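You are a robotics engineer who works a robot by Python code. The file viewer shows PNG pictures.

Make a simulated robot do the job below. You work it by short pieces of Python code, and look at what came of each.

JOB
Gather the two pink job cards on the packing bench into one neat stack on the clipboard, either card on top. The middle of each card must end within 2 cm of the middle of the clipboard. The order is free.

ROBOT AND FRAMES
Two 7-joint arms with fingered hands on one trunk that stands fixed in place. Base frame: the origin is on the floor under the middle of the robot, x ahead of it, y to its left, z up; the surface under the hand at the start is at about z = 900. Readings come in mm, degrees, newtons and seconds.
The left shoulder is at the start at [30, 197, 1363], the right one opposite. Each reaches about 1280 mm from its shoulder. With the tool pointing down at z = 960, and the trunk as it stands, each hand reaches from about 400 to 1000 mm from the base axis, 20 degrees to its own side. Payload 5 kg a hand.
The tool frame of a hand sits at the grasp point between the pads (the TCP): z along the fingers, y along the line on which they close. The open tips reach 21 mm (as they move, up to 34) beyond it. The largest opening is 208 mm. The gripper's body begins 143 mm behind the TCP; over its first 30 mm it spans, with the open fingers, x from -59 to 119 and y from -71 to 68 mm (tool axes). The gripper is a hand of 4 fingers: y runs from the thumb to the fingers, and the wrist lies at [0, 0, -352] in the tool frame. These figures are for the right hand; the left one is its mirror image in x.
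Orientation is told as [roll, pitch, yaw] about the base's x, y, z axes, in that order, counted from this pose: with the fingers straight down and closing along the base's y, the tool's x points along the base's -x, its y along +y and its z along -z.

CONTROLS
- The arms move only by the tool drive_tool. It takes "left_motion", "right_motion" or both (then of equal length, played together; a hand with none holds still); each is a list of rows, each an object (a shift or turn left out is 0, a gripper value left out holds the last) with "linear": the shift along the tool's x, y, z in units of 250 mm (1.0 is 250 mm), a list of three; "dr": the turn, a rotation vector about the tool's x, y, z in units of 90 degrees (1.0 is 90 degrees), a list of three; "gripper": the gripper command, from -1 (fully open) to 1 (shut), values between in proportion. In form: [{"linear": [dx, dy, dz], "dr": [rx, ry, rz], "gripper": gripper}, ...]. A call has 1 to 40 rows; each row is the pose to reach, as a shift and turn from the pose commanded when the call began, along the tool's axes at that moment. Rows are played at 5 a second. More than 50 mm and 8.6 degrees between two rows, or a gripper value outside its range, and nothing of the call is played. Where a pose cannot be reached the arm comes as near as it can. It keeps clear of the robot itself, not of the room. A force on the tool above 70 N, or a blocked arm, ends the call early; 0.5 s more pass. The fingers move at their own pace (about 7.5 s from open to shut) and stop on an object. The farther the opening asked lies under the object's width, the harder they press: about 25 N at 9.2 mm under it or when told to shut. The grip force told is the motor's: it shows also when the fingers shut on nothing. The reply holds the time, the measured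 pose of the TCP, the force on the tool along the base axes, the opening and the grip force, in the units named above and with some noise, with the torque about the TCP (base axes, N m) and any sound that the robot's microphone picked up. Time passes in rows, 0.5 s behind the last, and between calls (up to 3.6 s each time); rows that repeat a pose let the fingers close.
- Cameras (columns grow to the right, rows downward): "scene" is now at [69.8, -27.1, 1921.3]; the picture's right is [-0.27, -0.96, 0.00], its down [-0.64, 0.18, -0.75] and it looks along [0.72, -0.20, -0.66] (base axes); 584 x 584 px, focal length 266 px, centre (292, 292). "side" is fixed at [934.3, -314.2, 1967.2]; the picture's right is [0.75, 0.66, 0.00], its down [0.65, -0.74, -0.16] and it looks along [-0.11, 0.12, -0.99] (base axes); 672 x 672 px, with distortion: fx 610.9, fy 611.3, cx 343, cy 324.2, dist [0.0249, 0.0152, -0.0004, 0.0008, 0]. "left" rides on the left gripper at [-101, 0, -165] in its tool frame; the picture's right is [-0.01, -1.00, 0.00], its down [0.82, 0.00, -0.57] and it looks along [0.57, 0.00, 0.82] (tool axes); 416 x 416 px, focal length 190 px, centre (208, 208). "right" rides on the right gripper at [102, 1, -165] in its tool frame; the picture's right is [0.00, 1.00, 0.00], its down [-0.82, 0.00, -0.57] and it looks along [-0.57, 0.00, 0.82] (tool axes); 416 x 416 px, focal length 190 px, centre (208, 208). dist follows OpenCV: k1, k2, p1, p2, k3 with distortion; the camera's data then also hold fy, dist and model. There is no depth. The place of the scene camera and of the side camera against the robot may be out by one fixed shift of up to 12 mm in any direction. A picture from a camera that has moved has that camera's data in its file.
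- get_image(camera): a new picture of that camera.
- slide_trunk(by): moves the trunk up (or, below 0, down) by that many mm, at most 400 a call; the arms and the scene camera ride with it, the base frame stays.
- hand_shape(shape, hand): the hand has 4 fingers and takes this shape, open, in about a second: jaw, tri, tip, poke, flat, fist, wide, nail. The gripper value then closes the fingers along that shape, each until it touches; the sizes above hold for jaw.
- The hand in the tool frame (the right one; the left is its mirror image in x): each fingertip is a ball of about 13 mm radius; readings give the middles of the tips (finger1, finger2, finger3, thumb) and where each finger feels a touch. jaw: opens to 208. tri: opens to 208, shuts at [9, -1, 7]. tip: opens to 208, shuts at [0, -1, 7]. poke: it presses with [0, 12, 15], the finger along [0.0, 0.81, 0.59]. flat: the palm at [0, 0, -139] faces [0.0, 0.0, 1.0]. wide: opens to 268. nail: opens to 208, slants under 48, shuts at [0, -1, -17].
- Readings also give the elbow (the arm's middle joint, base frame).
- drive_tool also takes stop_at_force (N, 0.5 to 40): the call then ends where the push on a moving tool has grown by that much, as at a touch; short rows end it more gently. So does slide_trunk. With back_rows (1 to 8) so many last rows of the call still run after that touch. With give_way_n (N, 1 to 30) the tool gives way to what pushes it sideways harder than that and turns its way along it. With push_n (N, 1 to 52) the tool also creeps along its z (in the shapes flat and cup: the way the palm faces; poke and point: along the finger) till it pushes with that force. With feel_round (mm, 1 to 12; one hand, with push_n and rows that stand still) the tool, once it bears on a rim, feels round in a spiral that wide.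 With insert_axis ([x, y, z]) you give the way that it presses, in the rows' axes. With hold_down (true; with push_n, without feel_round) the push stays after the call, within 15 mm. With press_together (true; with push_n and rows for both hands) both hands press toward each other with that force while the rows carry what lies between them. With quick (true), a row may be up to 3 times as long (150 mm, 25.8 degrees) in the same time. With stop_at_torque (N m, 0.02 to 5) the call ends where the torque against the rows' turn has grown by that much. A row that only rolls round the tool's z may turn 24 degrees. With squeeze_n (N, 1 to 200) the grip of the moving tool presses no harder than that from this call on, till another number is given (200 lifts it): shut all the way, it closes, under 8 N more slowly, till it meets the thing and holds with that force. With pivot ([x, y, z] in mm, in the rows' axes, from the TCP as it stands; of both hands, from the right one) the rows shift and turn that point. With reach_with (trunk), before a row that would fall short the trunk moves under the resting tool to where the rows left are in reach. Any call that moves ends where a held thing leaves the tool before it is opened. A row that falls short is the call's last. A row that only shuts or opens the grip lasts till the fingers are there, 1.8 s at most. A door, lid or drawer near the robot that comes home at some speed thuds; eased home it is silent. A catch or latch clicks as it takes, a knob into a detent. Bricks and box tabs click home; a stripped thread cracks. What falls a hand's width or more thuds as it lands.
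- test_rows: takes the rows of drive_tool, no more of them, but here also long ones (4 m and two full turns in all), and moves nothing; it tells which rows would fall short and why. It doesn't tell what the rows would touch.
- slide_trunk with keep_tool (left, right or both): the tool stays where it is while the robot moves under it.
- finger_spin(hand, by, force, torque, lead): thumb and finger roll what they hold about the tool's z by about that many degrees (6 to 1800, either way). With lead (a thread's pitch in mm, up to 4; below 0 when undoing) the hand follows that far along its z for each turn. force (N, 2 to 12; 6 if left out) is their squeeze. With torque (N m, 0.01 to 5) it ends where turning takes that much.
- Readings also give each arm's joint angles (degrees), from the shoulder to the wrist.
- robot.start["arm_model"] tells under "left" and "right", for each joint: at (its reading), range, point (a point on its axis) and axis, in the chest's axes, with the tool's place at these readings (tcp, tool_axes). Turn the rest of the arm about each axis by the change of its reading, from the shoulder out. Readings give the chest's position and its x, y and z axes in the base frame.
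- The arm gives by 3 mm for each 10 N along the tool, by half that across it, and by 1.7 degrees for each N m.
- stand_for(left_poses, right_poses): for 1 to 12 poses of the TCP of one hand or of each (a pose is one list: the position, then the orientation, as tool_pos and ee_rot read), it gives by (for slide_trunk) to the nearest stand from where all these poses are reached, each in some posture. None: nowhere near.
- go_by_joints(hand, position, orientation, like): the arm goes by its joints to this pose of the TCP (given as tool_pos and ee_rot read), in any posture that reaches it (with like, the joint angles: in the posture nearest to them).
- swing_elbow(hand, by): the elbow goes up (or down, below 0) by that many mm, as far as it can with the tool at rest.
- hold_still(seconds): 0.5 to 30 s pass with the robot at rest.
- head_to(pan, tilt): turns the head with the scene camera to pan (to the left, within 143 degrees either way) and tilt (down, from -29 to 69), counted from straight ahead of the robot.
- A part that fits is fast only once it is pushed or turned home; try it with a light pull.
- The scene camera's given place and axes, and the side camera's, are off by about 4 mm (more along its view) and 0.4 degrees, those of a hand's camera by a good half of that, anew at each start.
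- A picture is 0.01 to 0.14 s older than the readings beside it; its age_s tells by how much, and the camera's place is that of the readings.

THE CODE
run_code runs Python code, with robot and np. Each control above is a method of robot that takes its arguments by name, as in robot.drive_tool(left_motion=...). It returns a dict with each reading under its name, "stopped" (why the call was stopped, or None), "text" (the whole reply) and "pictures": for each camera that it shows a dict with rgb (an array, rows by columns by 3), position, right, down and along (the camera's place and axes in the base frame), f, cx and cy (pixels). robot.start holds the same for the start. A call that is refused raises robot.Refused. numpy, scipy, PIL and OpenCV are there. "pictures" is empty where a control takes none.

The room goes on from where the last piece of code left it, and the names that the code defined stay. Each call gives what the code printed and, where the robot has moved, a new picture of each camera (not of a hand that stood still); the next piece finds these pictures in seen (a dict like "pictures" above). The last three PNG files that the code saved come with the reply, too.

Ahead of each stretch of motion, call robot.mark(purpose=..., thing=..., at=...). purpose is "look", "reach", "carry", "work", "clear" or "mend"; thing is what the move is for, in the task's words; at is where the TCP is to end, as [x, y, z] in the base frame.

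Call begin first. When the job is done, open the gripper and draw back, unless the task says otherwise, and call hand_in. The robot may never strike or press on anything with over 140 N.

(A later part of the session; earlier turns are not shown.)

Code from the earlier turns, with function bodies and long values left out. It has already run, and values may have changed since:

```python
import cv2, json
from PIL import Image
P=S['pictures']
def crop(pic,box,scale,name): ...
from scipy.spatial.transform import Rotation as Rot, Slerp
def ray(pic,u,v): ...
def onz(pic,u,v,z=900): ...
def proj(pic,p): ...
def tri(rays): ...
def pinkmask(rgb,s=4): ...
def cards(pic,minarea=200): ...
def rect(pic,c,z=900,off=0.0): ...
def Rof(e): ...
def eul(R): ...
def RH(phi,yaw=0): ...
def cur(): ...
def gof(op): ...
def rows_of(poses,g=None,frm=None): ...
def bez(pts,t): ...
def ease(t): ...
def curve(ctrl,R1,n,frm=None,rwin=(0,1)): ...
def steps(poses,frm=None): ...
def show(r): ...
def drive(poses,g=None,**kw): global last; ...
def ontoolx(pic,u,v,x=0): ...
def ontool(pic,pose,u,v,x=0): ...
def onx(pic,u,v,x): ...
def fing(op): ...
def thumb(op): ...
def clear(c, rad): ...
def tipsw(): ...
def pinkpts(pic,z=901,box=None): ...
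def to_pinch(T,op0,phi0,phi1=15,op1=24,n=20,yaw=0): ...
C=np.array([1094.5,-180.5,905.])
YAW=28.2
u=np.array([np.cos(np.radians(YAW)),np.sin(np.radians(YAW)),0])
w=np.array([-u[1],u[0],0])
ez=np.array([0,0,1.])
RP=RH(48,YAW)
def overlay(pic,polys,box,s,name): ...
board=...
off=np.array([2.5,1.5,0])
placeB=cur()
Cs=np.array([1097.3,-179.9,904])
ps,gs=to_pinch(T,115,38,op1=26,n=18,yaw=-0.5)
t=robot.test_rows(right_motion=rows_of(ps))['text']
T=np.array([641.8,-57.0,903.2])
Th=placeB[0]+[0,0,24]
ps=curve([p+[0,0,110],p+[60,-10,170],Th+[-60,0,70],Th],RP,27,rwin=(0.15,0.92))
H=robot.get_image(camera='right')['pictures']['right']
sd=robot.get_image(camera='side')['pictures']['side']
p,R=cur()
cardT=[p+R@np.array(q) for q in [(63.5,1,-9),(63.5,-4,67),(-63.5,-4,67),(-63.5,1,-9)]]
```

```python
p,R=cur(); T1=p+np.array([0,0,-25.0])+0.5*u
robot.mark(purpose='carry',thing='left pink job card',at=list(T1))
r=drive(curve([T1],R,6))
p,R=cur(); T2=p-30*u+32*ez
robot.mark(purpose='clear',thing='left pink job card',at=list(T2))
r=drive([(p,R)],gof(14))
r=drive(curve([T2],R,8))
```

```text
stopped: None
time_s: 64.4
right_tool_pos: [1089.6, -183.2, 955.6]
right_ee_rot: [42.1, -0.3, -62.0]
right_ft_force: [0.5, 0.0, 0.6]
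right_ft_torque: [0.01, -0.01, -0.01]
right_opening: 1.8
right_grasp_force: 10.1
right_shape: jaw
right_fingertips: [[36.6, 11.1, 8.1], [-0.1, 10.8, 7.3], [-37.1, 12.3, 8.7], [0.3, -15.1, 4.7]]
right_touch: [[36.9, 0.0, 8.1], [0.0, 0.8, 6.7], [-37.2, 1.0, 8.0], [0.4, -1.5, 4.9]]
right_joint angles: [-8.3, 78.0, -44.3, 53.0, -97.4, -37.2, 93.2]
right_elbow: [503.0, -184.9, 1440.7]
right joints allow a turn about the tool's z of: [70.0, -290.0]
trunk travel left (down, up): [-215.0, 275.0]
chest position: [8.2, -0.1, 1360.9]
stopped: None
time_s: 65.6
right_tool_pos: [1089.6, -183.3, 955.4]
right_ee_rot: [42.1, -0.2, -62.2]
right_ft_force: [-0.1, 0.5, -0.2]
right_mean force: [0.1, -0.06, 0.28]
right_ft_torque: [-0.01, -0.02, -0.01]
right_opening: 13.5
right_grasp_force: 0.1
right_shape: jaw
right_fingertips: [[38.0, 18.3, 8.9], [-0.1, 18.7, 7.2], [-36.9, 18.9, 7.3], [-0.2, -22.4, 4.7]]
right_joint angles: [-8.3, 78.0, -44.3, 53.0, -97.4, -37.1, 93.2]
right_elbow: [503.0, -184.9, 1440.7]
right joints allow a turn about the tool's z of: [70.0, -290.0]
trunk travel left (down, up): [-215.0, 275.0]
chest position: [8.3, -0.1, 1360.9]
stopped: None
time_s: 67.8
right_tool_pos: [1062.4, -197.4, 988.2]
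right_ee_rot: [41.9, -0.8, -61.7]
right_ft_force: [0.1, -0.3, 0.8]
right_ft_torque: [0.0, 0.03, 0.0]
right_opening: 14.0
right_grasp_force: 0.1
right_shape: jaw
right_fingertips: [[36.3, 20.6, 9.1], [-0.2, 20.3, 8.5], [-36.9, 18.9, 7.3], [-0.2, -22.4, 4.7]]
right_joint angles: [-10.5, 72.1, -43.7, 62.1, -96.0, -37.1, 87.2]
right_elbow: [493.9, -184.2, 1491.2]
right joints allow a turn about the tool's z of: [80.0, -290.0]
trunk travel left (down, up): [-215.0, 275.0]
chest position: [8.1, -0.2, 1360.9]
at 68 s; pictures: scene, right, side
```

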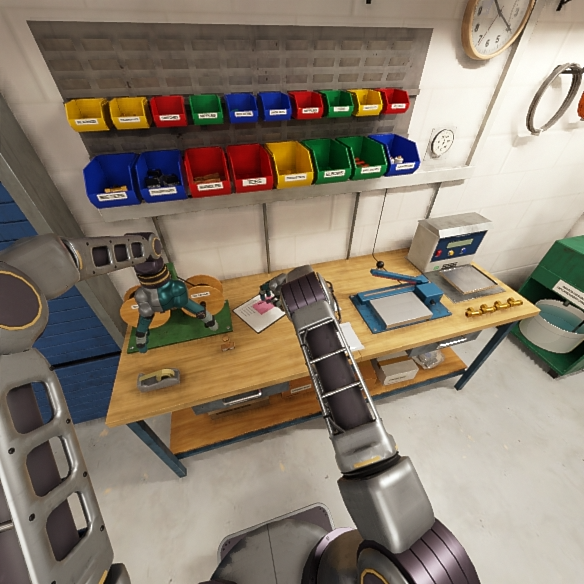

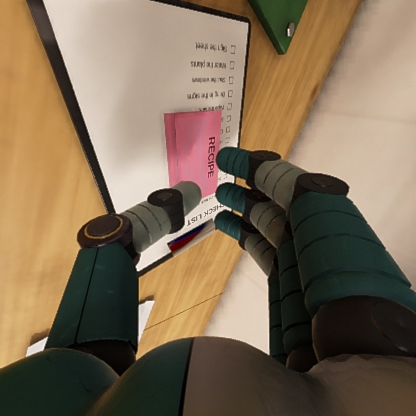

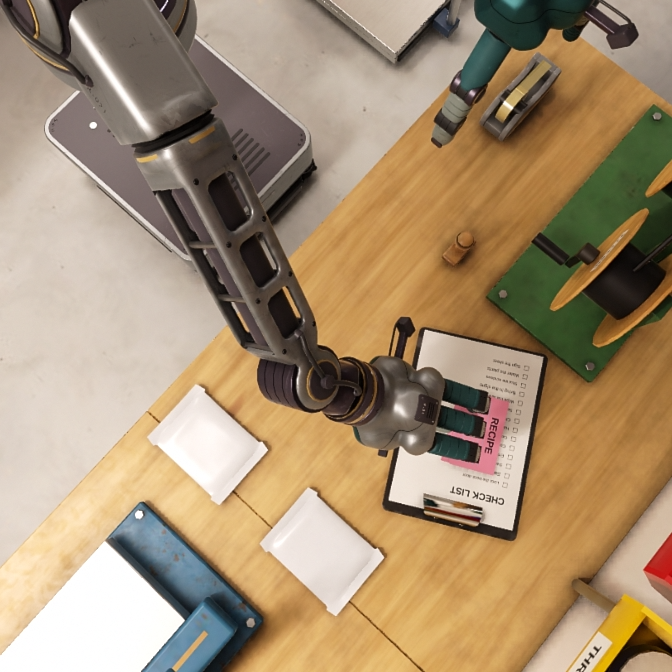

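```python
def rectify(pic,c,name,z=905,s=6,A=(-70,90),B=(-85,85)):
    aa,bb=np.meshgrid(np.arange(A[0],A[1],1/s),np.arange(B[1],B[0],-1/s))
    Q=np.array([c[0],c[1],z])+aa[...,None]*u+bb[...,None]*w-pic['position']
    cc=np.stack([Q@pic['right'],Q@pic['down'],Q@pic['along']],-1).reshape(-1,3)
    K=np.array([[pic['f'],0,pic['cx']],[0,pic.get('fy',pic['f']),pic['cy']],[0,0,1.]])
    uv=cv2.projectPoints(cc,np.zeros(3),np.zeros(3),K,np.array(pic.get('dist',np.zeros(5))))[0].reshape(aa.shape+(2,)).astype(np.float32)-0.5
    im=cv2.remap(pic['rgb'],uv[...,0],uv[...,1],cv2.INTER_CUBIC)
    for a in range(-60,90,20):
        x=int((a-A[0])*s); cv2.line(im,(x,0),(x,25),(0,0,255),1); cv2.putText(im,str(a),(x+2,40),0,0.5,(0,0,255))
    cv2.drawMarker(im,(int(-A[0]*s),int(B[1]*s)),(0,120,0))
    Image.fromarray(im).save(name)
rectify(seen['right'],C,'a.png'); rectify(seen['side'],Cs,'b.png')
for k,c in (('side',Cs),('right',C)):
    W=pinkpts(seen[k],905,box=(950,1250,-330,-30)); a=(W-c)@u; b=(W-c)@w; print(k,a.min(),a.max(),b.min(),b.max())
```

```text
side -32.76858973548981 63.15304639536467 -63.61694715564276 66.51966343507107
right -30.69177946952881 66.60785414141378 -68.87527372725243 67.20415608434354
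at 68 s; pictures: a.png, b.png
```

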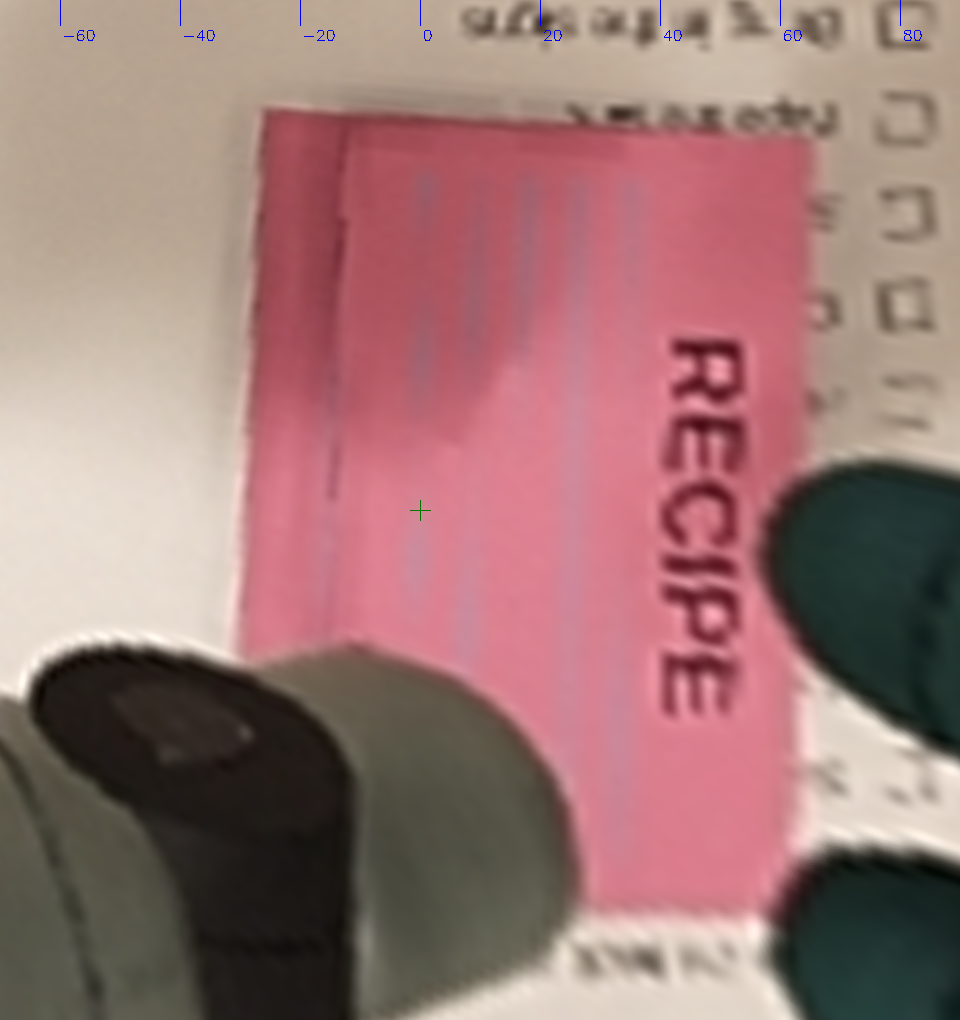

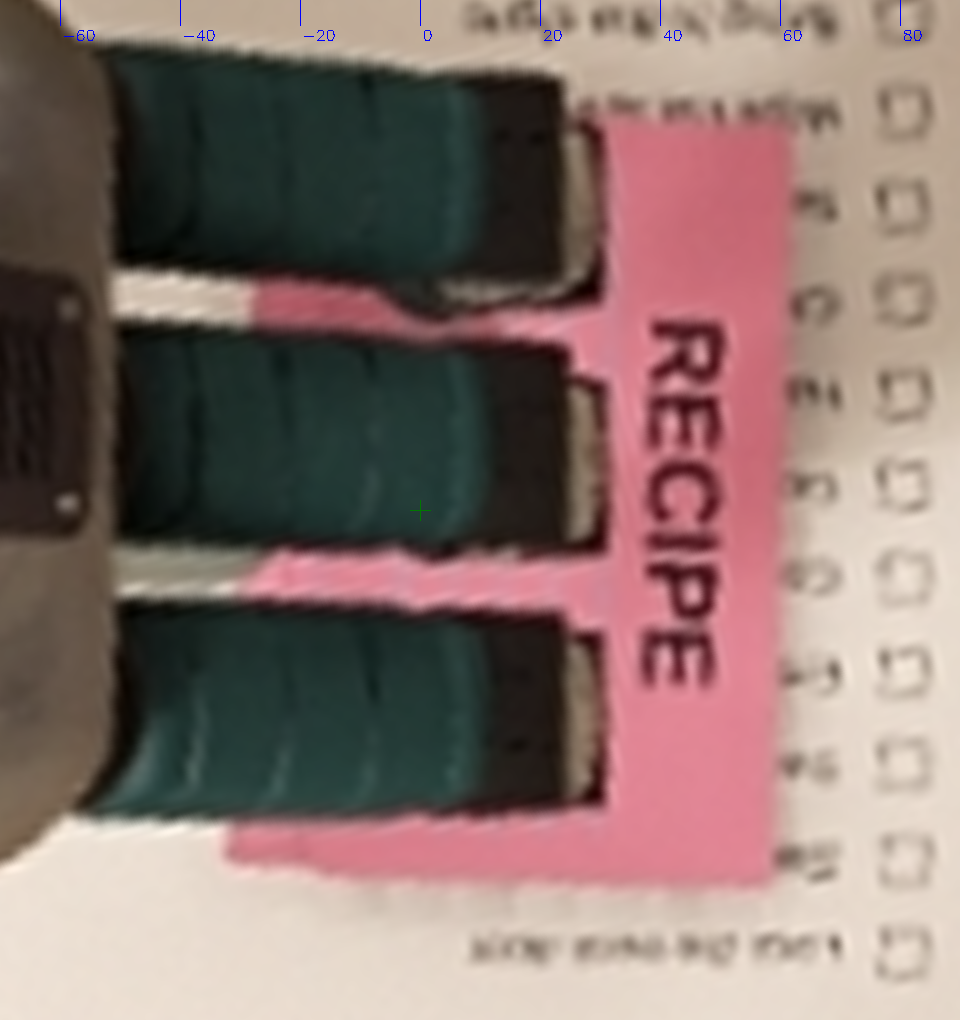

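```python
crop(P['side'],(210,320,310,410),9,'a.png')
RM=RH(18,YAW)@Rot.from_euler('z',68,degrees=True).as_matrix()
f3=np.array([-37,19.5,7.8]); ZB=905.5
p,R=cur(); f0=p+R@f3
f1=C+17*u+0.5*w; f1[2]=ZB+13+7
n=17
fs=curve([f0+(f1-f0)*[0.6,0.6,0.1],f1+[0,0,35],f1],RM,n,frm=(f0,R),rwin=(0,0.9))
ps=[(f-Ri@f3,Ri) for f,Ri in fs]
parts={'thumb':([0,-22,5],18),'tj1':([0,-43,-27],21),'tj2':([0,-72,-71],26),'f3j1':([-37,44,-23],19),'f3j2':([-37,64,-73],23),'body':([0,0,-165],78),'wrist':([0,0,-352],80)}
for q,Ri in ps[::2]: print(q,{k:round((q+Ri@np.array(c))[2]-rd-ZB) for k,(c,rd) in parts.items()})
print(steps(ps)); print(robot.test_rows(right_motion=rows_of(ps+[(ps[-1][0]-20*u-7*ez,RM)]))['text'])
```

```text
[1062.8 -196.2  988.3] {'thumb': 46, 'tj1': 53, 'tj2': 61, 'f3j1': 110, 'f3j2': 157, 'body': 127, 'wrist': 263}
[1065.7 -187.5  989. ] {'thumb': 47, 'tj1': 52, 'tj2': 58, 'f3j1': 108, 'f3j2': 154, 'body': 123, 'wrist': 254}
[1070.9 -174.1  989.2] {'thumb': 47, 'tj1': 50, 'tj2': 53, 'f3j1': 102, 'f3j2': 145, 'body': 114, 'wrist': 234}
[1077.4 -160.5  987.3] {'thumb': 46, 'tj1': 47, 'tj2': 47, 'f3j1': 90, 'f3j2': 129, 'body': 99, 'wrist': 204}
[1084.1 -150.1  982.5] {'thumb': 43, 'tj1': 42, 'tj2': 41, 'f3j1': 73, 'f3j2': 106, 'body': 79, 'wrist': 167}
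[1089.7 -144.7  974.9] {'thumb': 38, 'tj1': 37, 'tj2': 35, 'f3j1': 54, 'f3j2': 80, 'body': 57, 'wrist': 129}
[1093.4 -143.3  965.8] {'thumb': 32, 'tj1': 31, 'tj2': 29, 'f3j1': 36, 'f3j2': 57, 'body': 38, 'wrist': 99}
[1094.9 -143.5  957.5] {'thumb': 25, 'tj1': 24, 'tj2': 22, 'f3j1': 23, 'f3j2': 42, 'body': 25, 'wrist': 81}
[1095.  -143.4  953.6] {'thumb': 21, 'tj1': 20, 'tj2': 18, 'f3j1': 19, 'f3j2': 38, 'body': 21, 'wrist': 77}
(np.float64(7.741378341323896), np.float64(7.271378543298751))
every row is in reach
right fingertips at the last pose, as now bent (base frame): [[1100.0, -146.0, 984.0], [1097.0, -164.0, 952.0], [1093.0, -180.0, 919.0], [1071.0, -133.0, 938.0]]
at 68 s; pictures: scene, side, a.png
```

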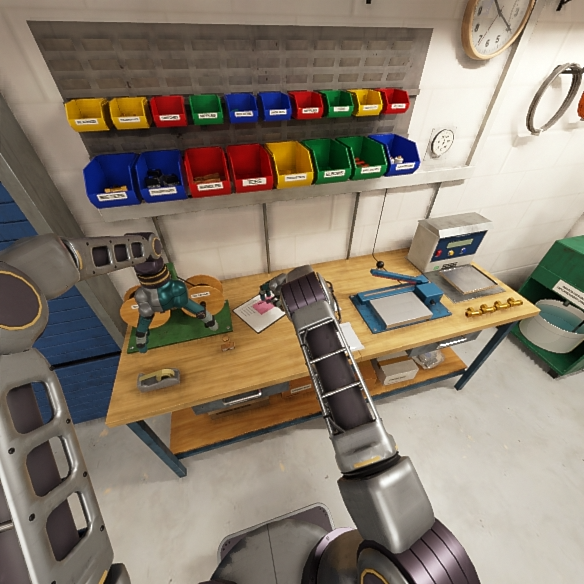

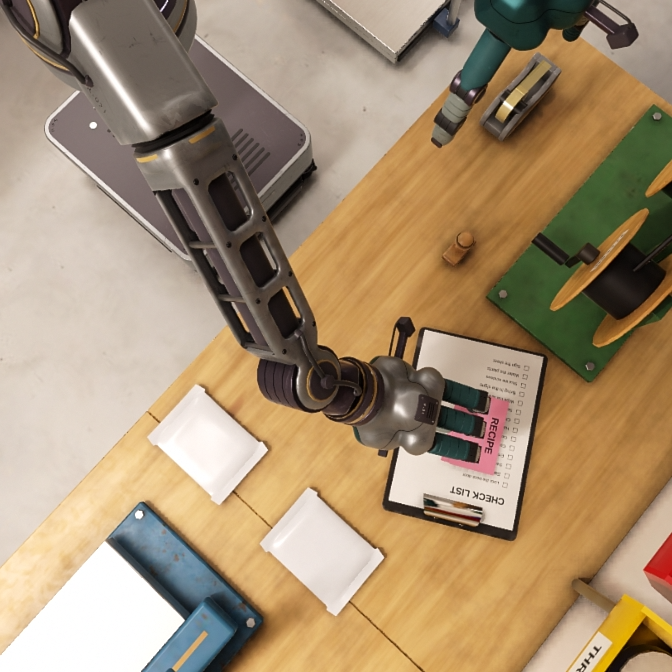

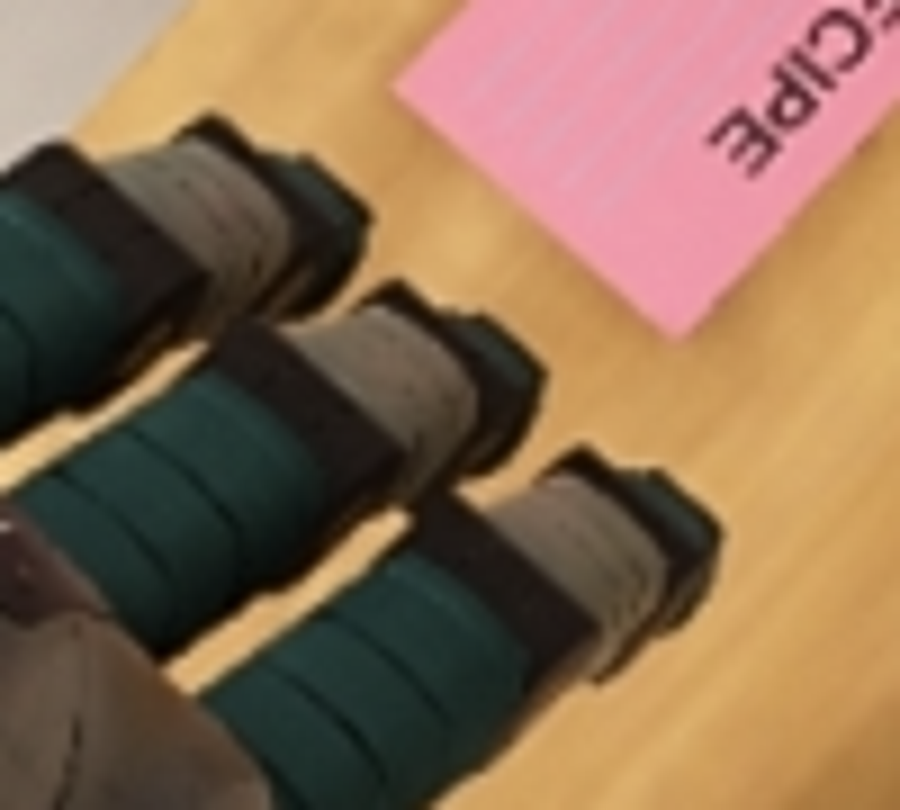

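```python
robot.mark(purpose='mend',thing='top pink job card',at=list(ps[-1][0]))
r=drive(ps); t=tipsw(); print(t,(t[2]-C)@u,(t[2]-C)@w)
H=robot.get_image(camera='right')['pictures']['right']; sd=robot.get_image(camera='side')['pictures']['side']
rectify(H,C,'a.png'); rectify(sd,Cs,'b.png')
```

```text
stopped: None
time_s: 71.6
right_tool_pos: [1096.1, -143.7, 953.2]
right_ee_rot: [48.1, 62.1, -100.4]
right_ft_force: [-0.6, -0.9, -0.9]
right_ft_torque: [0.0, -0.01, 0.0]
right_opening: 14.1
right_grasp_force: 0.1
right_shape: jaw
right_fingertips: [[36.3, 20.6, 9.1], [-0.2, 20.3, 8.5], [-36.9, 18.9, 7.3], [-0.2, -22.4, 4.7]]
right_joint angles: [6.2, 77.3, -15.6, 64.1, -53.7, -43.3, 94.7]
right_elbow: [500.3, -277.5, 1400.0]
right joints allow a turn about the tool's z of: [90.0, -320.0]
trunk travel left (down, up): [-215.0, 275.0]
chest position: [8.1, -0.4, 1360.9]
[[1117.9 -138.7  989.6]
 [1114.1 -155.6  957.4]
 [1109.3 -171.9  924.9]
 [1088.  -124.5  943.8]] 17.070115174798513 0.5682588171677806
at 72 s; pictures: scene, right, side, a.png, b.png
```

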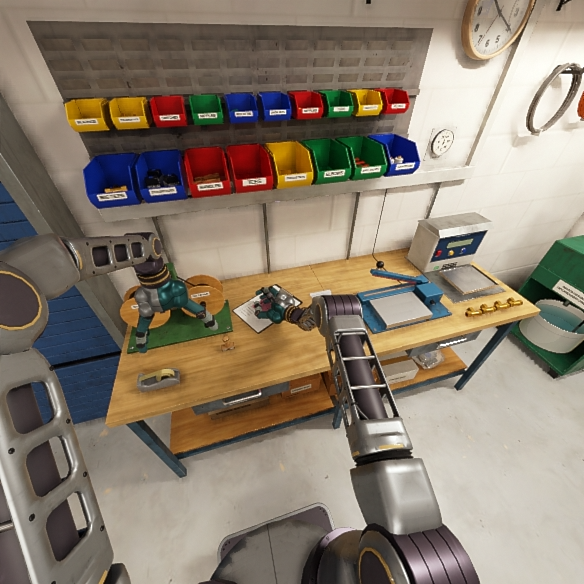

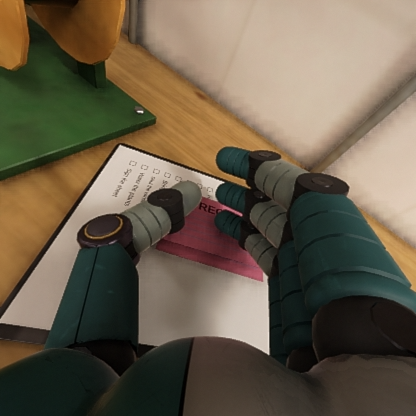

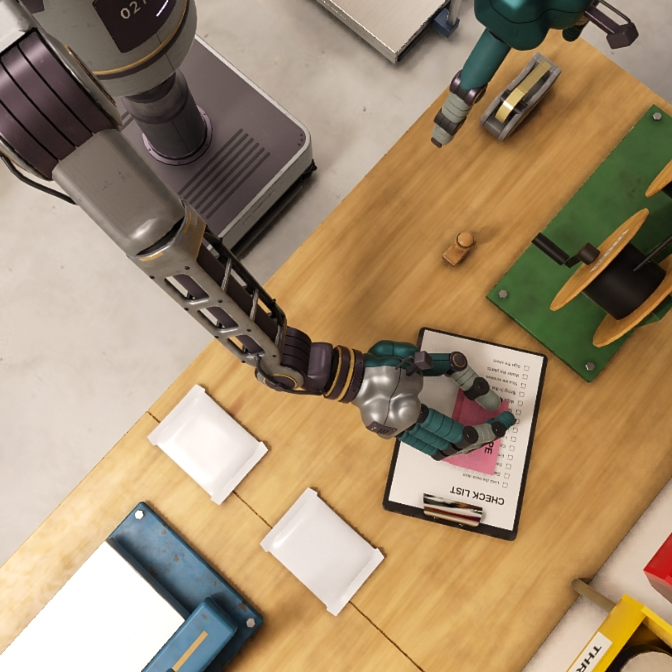

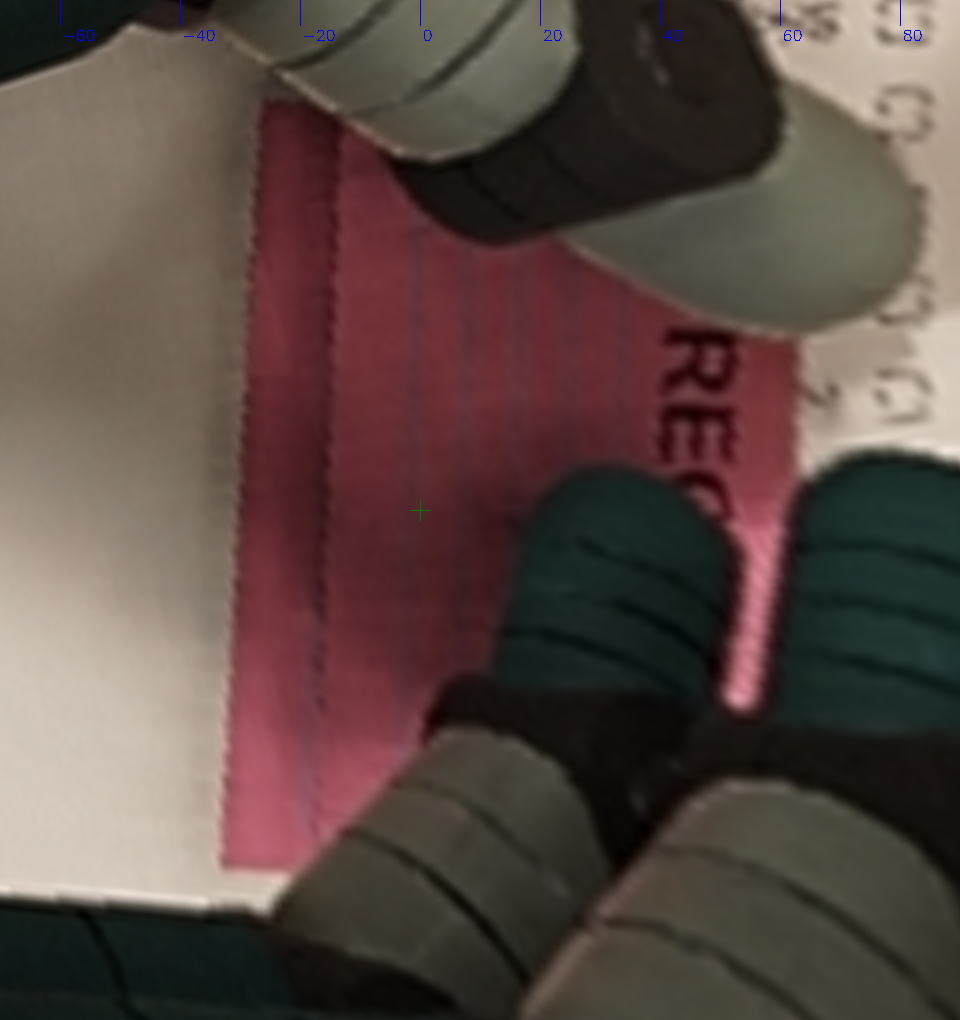

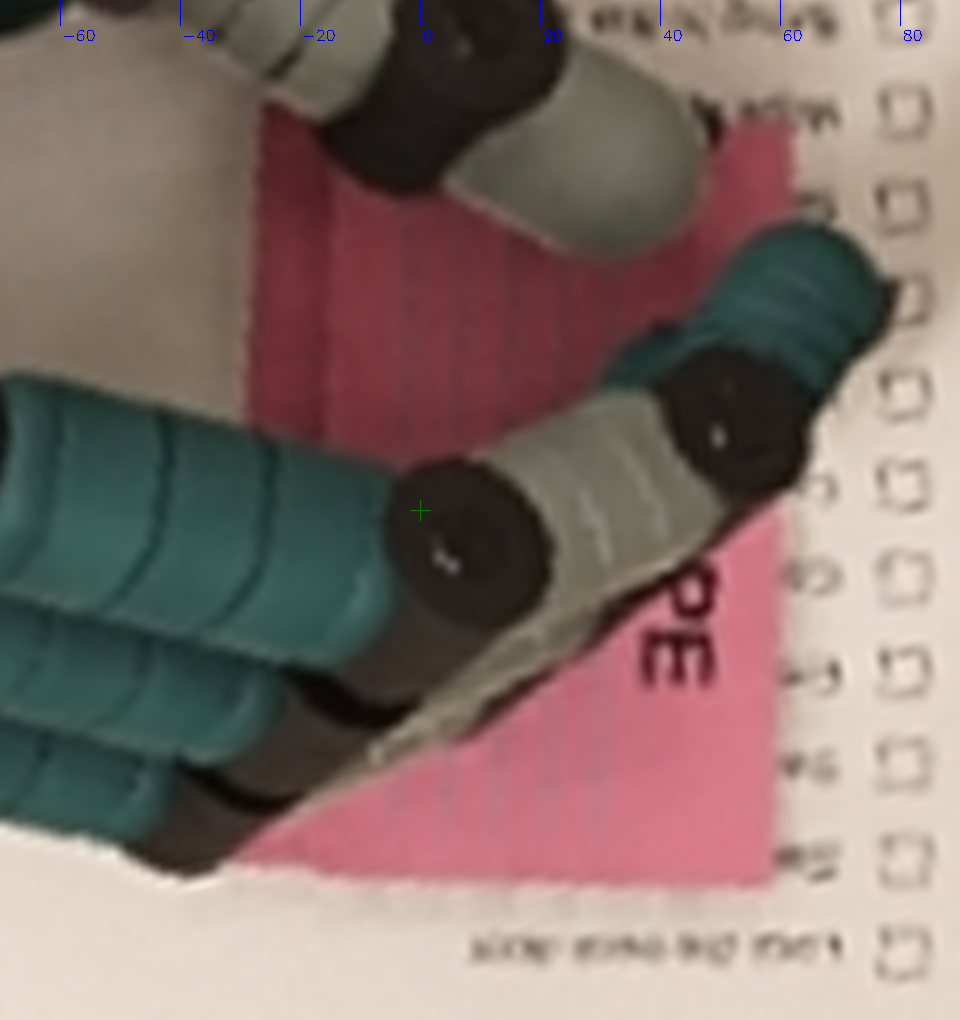

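```python
p,R=cur(); d=-14.3*u+1.0*w; n=6
robot.mark(purpose='mend',thing='top pink job card',at=list(p+d-6.5*ez))
ps=[(p+dz*ez,R) for dz in (-1.5,-2.5,-3,-3,-3)]+[(p-3*ez+d*ease(i/n),R) for i in range(1,n+1)]
r=drive(ps,push_n=2,insert_axis=(R.T@np.array([0,0,-1.])).tolist()); t=tipsw(); print(t,(t[2]-C)@u,(t[2]-C)@w)
H=robot.get_image(camera='right')['pictures']['right']; sd=robot.get_image(camera='side')['pictures']['side']
rectify(H,C,'a.png'); rectify(sd,Cs,'b.png')
```

```text
stopped: None
time_s: 74.1
right_tool_pos: [1081.6, -148.8, 948.9]
right_ee_rot: [48.5, 62.1, -100.0]
right_ft_force: [0.6, 0.1, 2.0]
right_ft_torque: [-0.08, -0.09, 0.05]
right_opening: 14.1
right_grasp_force: 0.0
right_shape: jaw
right_fingertips: [[36.3, 20.6, 9.1], [-0.2, 20.3, 8.5], [-37.3, 20.0, 8.8], [-0.2, -22.4, 4.7]]
right_touch: [-, -, [-45.5, 16.9, 22.2], -]
right_joint angles: [6.8, 76.6, -15.5, 66.5, -52.7, -44.7, 92.4]
right_elbow: [497.4, -286.2, 1407.1]
right joints allow a turn about the tool's z of: [90.0, -320.0]
trunk travel left (down, up): [-215.0, 275.0]
chest position: [7.8, -0.4, 1360.9]
[[1103.3 -143.8  985.4]
 [1099.6 -160.7  953.2]
 [1096.7 -177.4  920.2]
 [1073.5 -129.6  939.4]] 3.411733122082032 1.692392823514673
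at 74 s; pictures: scene, right, side, a.png, b.png
```

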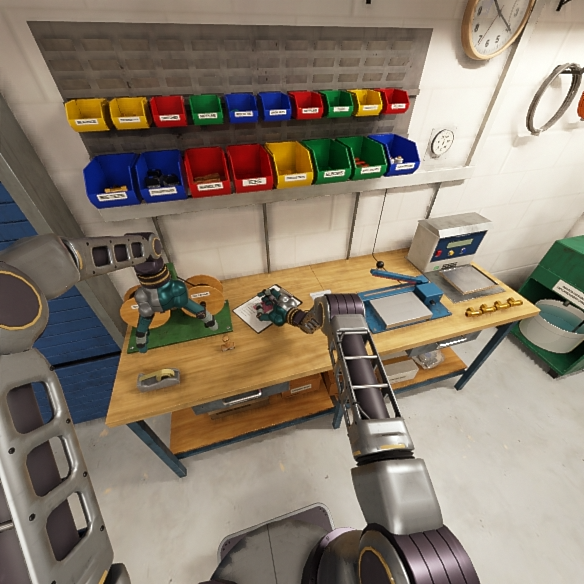

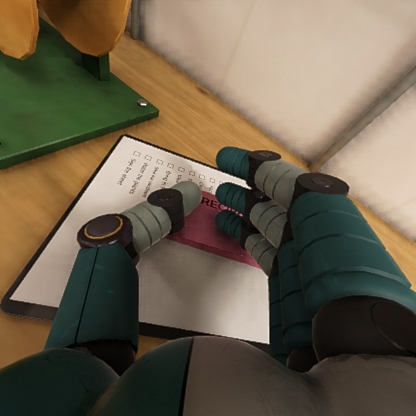

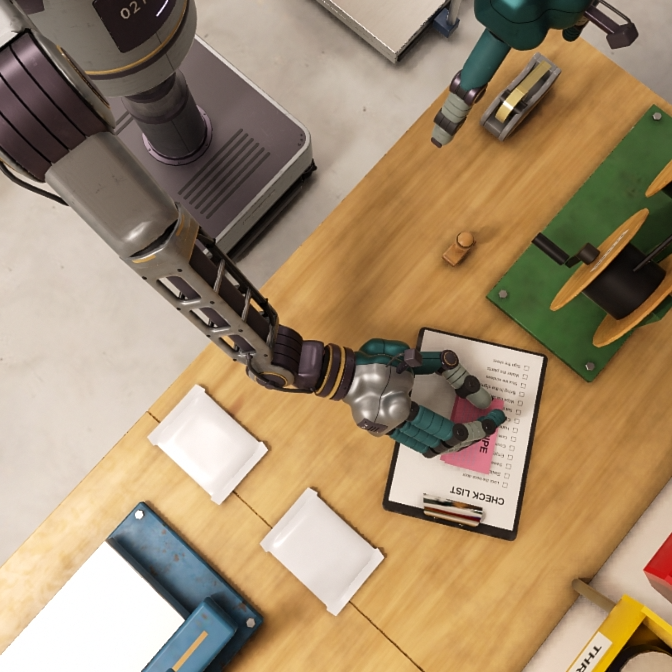

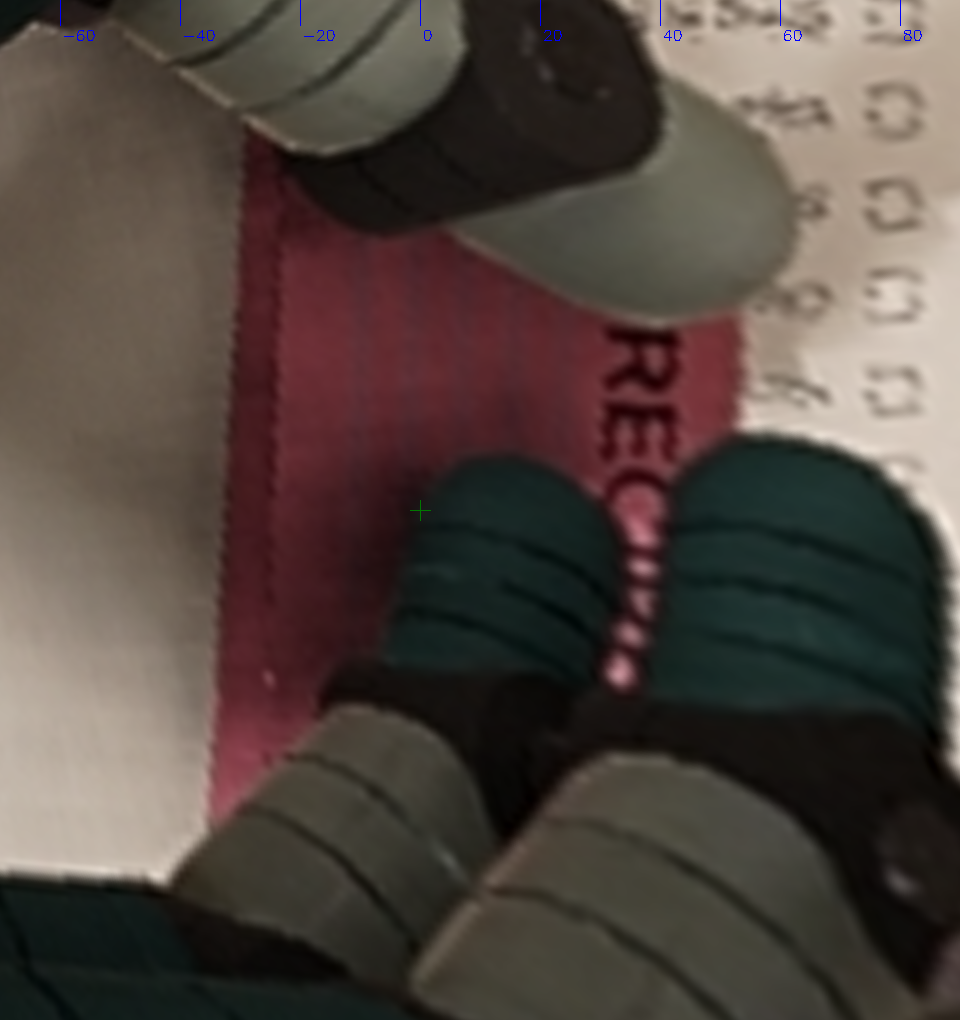

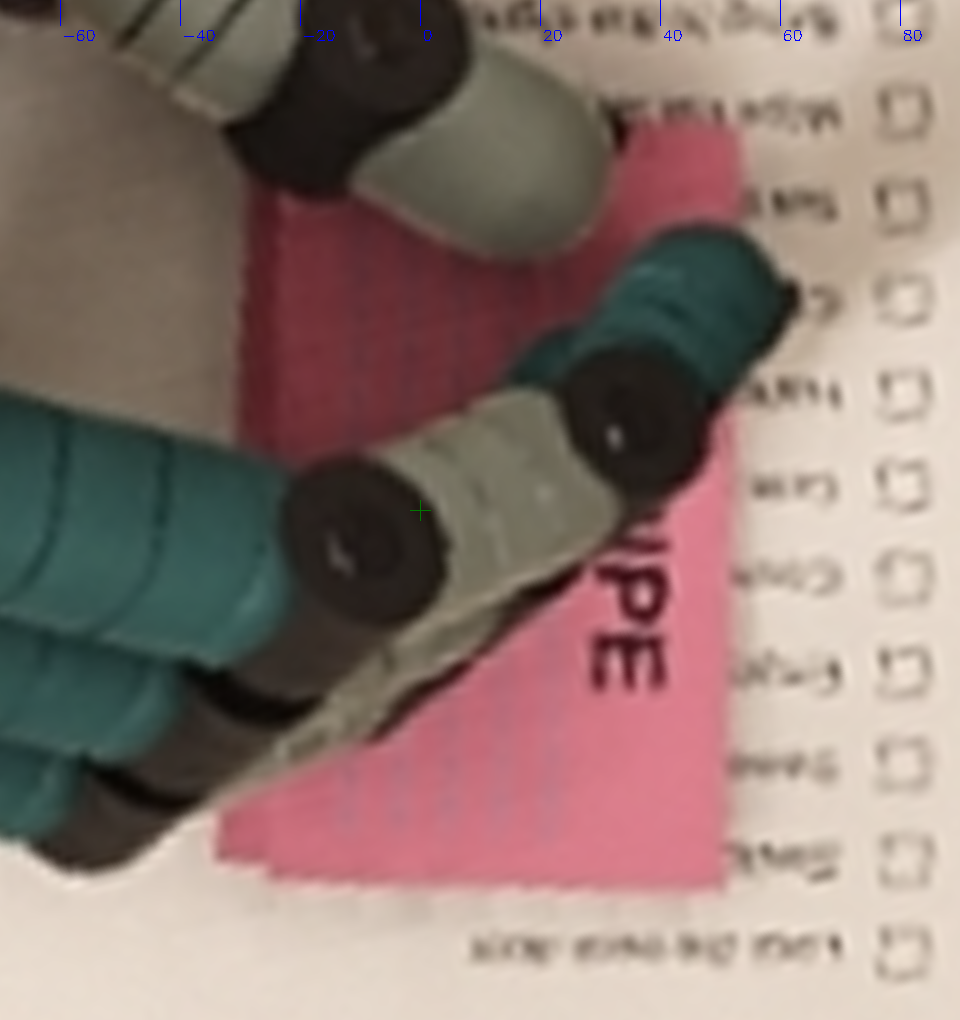

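```python
p,R=cur(); d=-9*u+3.0*w; n=5
robot.mark(purpose='mend',thing='top pink job card',at=list(p+d))
ps=[(p+d*ease(i/n),R) for i in range(1,n+1)]
r=drive(ps,push_n=2,insert_axis=(R.T@np.array([0,0,-1.])).tolist()); t=tipsw(); print(t,(t[2]-C)@u,(t[2]-C)@w)
H=robot.get_image(camera='right')['pictures']['right']; sd=robot.get_image(camera='side')['pictures']['side']
rectify(H,C,'a.png'); rectify(sd,Cs,'b.png')
```

```text
stopped: None
time_s: 75.5
right_tool_pos: [1073.7, -149.6, 949.0]
right_ee_rot: [48.4, 61.9, -100.1]
right_ft_force: [-0.1, -0.5, 1.1]
right_ft_torque: [-0.06, -0.03, -0.01]
right_opening: 14.2
right_grasp_force: 0.1
right_shape: jaw
right_fingertips: [[36.3, 20.6, 9.1], [-0.2, 20.3, 8.5], [-36.6, 19.0, 8.0], [-0.2, -22.4, 4.7]]
right_touch: [-, -, [-45.0, 16.3, 20.9], -]
right_joint angles: [6.8, 75.7, -15.4, 68.7, -52.0, -45.5, 91.1]
right_elbow: [498.2, -287.1, 1412.8]
right joints allow a turn about the tool's z of: [310.0, -320.0]
trunk travel left (down, up): [-215.0, 275.0]
chest position: [7.8, -0.4, 1360.9]
[[1095.4 -144.5  985.4]
 [1091.7 -161.5  953.3]
 [1087.6 -177.6  920.9]
 [1065.6 -130.4  939.5]] -4.683279447557398 5.84754885589851
at 76 s; pictures: scene, right, side, a.png, b.png
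```

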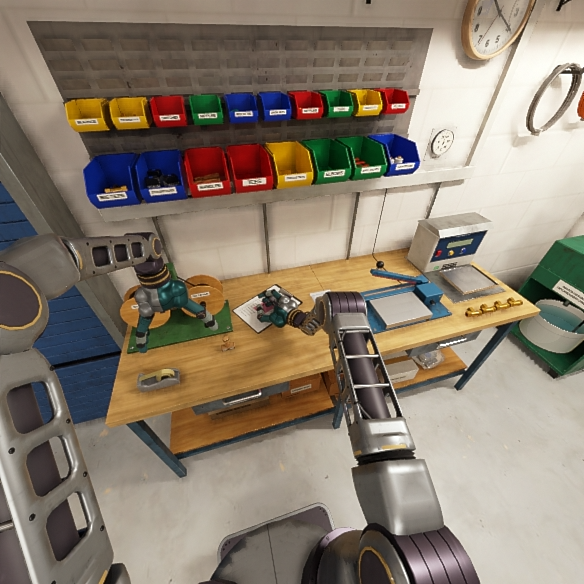

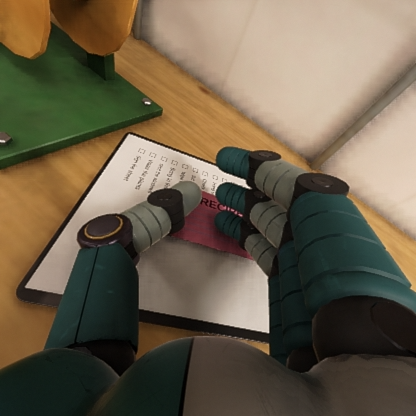

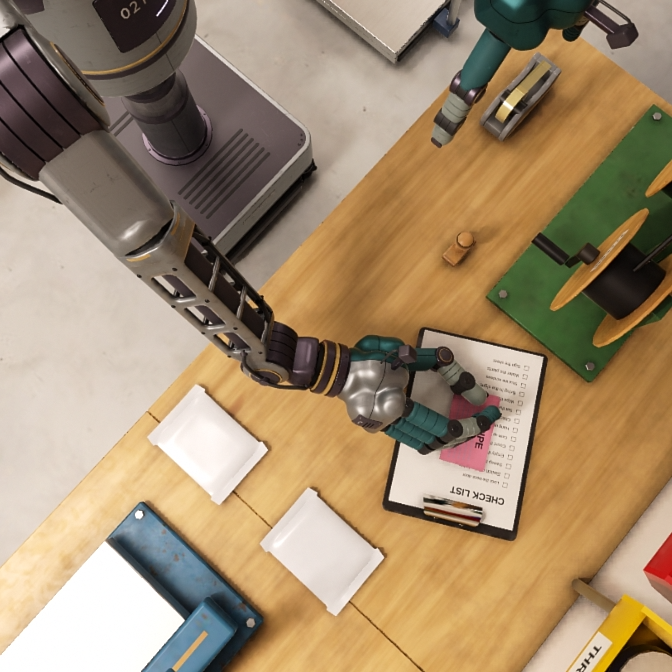

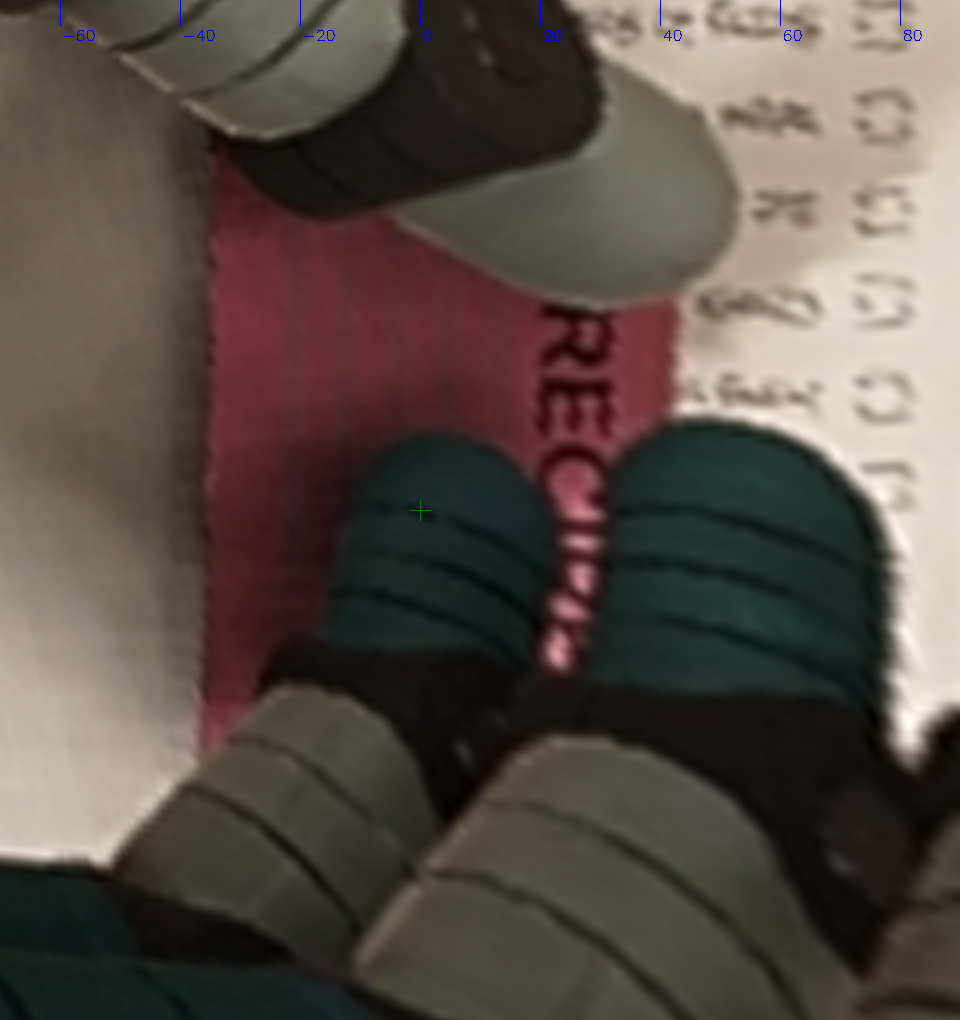

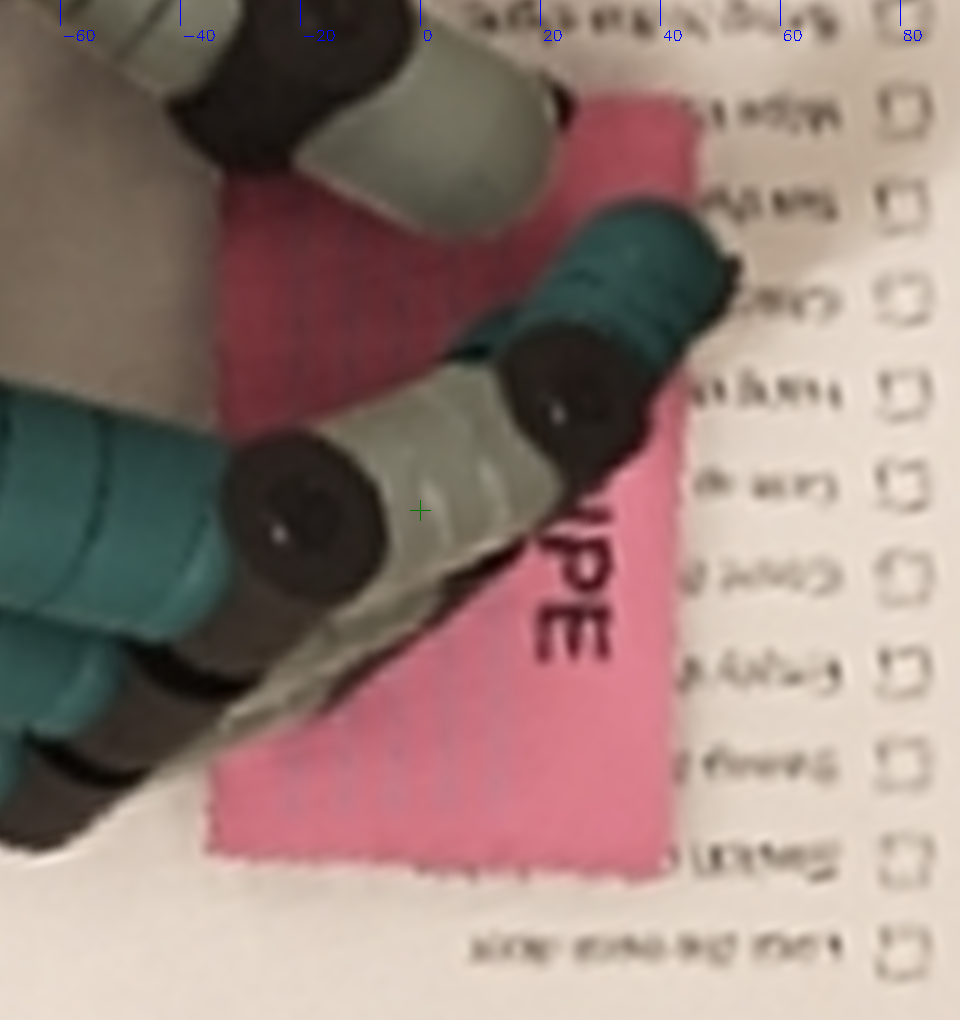

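```python
p,R=cur(); T=p-220*u+160*ez
ps=curve([p+60*ez,p+130*ez-30*u,T],R,20)
t=robot.test_rows(right_motion=rows_of(ps))['text']; print(t,steps(ps))
if t.startswith('every row'):
    robot.mark(purpose='clear',thing='stack of pink job cards',at=list(T))
    r=drive(ps,[gof(14)]*3+[-1]*17)
```

```text
every row is in reach
right fingertips at the last pose, as now bent (base frame): [[902.0, -250.0, 1145.0], [898.0, -267.0, 1112.0], [894.0, -283.0, 1079.0], [873.0, -236.0, 1099.0]] (np.float64(25.401384246174725), np.float64(5.035656535331892e-15))
stopped: None
time_s: 80.5
right_tool_pos: [880.0, -255.1, 1106.9]
right_ee_rot: [48.1, 62.1, -100.2]
right_ft_force: [0.3, -0.2, 0.6]
right_ft_torque: [0.02, -0.04, 0.0]
right_opening: 207.8
right_grasp_force: 0.1
right_shape: jaw
right_fingertips: [[36.9, 117.3, 7.5], [0.2, 116.6, 8.2], [-37.1, 116.9, 8.7], [0.2, -119.9, 5.9]]
right_joint angles: [8.6, 46.0, -20.4, 108.8, -57.4, -57.3, 83.0]
right_elbow: [396.2, -365.4, 1622.7]
right joints allow a turn about the tool's z of: [290.0, -320.0]
trunk travel left (down, up): [-215.0, 275.0]
chest position: [7.2, -0.2, 1360.9]
at 81 s; pictures: scene, right, side
```

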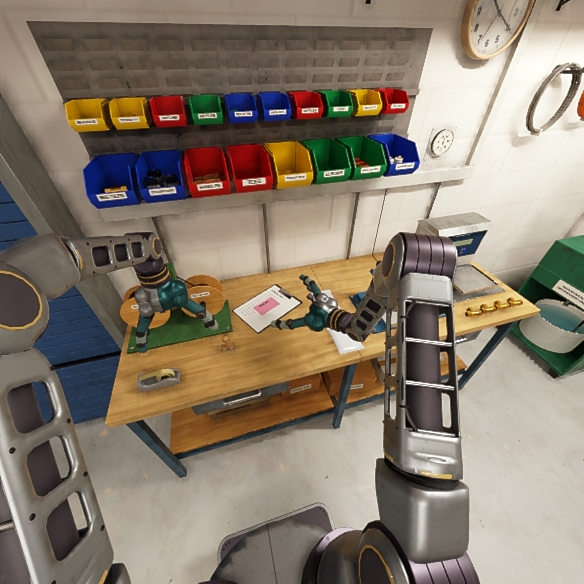

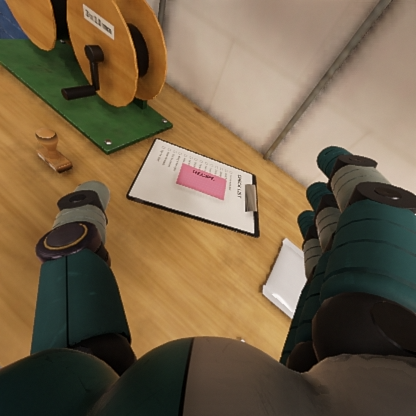

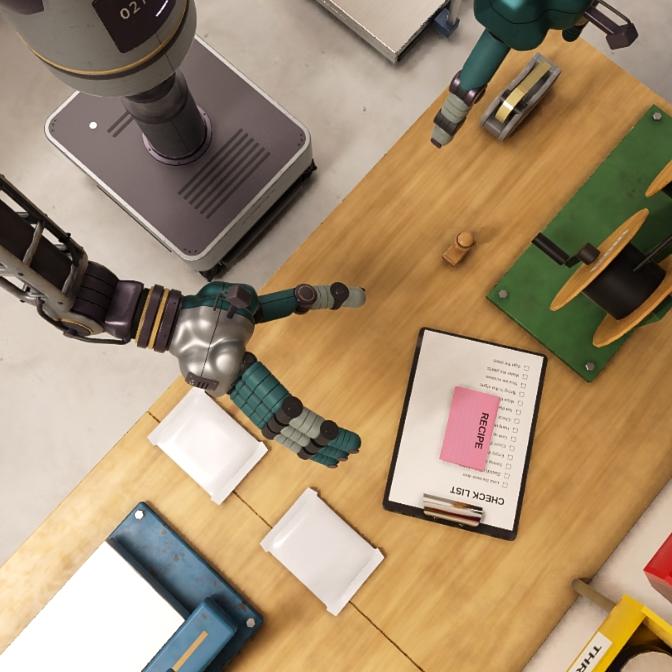

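```python
sd=seen['side']
W=pinkpts(sd,905,box=(950,1250,-330,-30)); rr=cv2.minAreaRect(W[:,:2].astype(np.float32))
print('outline of both cards',rr,'off middle',np.linalg.norm(np.array(rr[0])-Cs[:2]))
rectify(sd,Cs,'a.png',s=3,A=(-140,140),B=(-180,180))
Image.fromarray(cv2.absdiff(sd['rgb'],P['side']['rgb'])).save('b.png')
```

```text
outline of both cards ((1099.1087646484375, -173.34320068359375), (81.64193725585938, 131.85989379882812), 26.545366287231445) off middle 6.801709110882568
at 81 s; pictures: a.png, b.png
```

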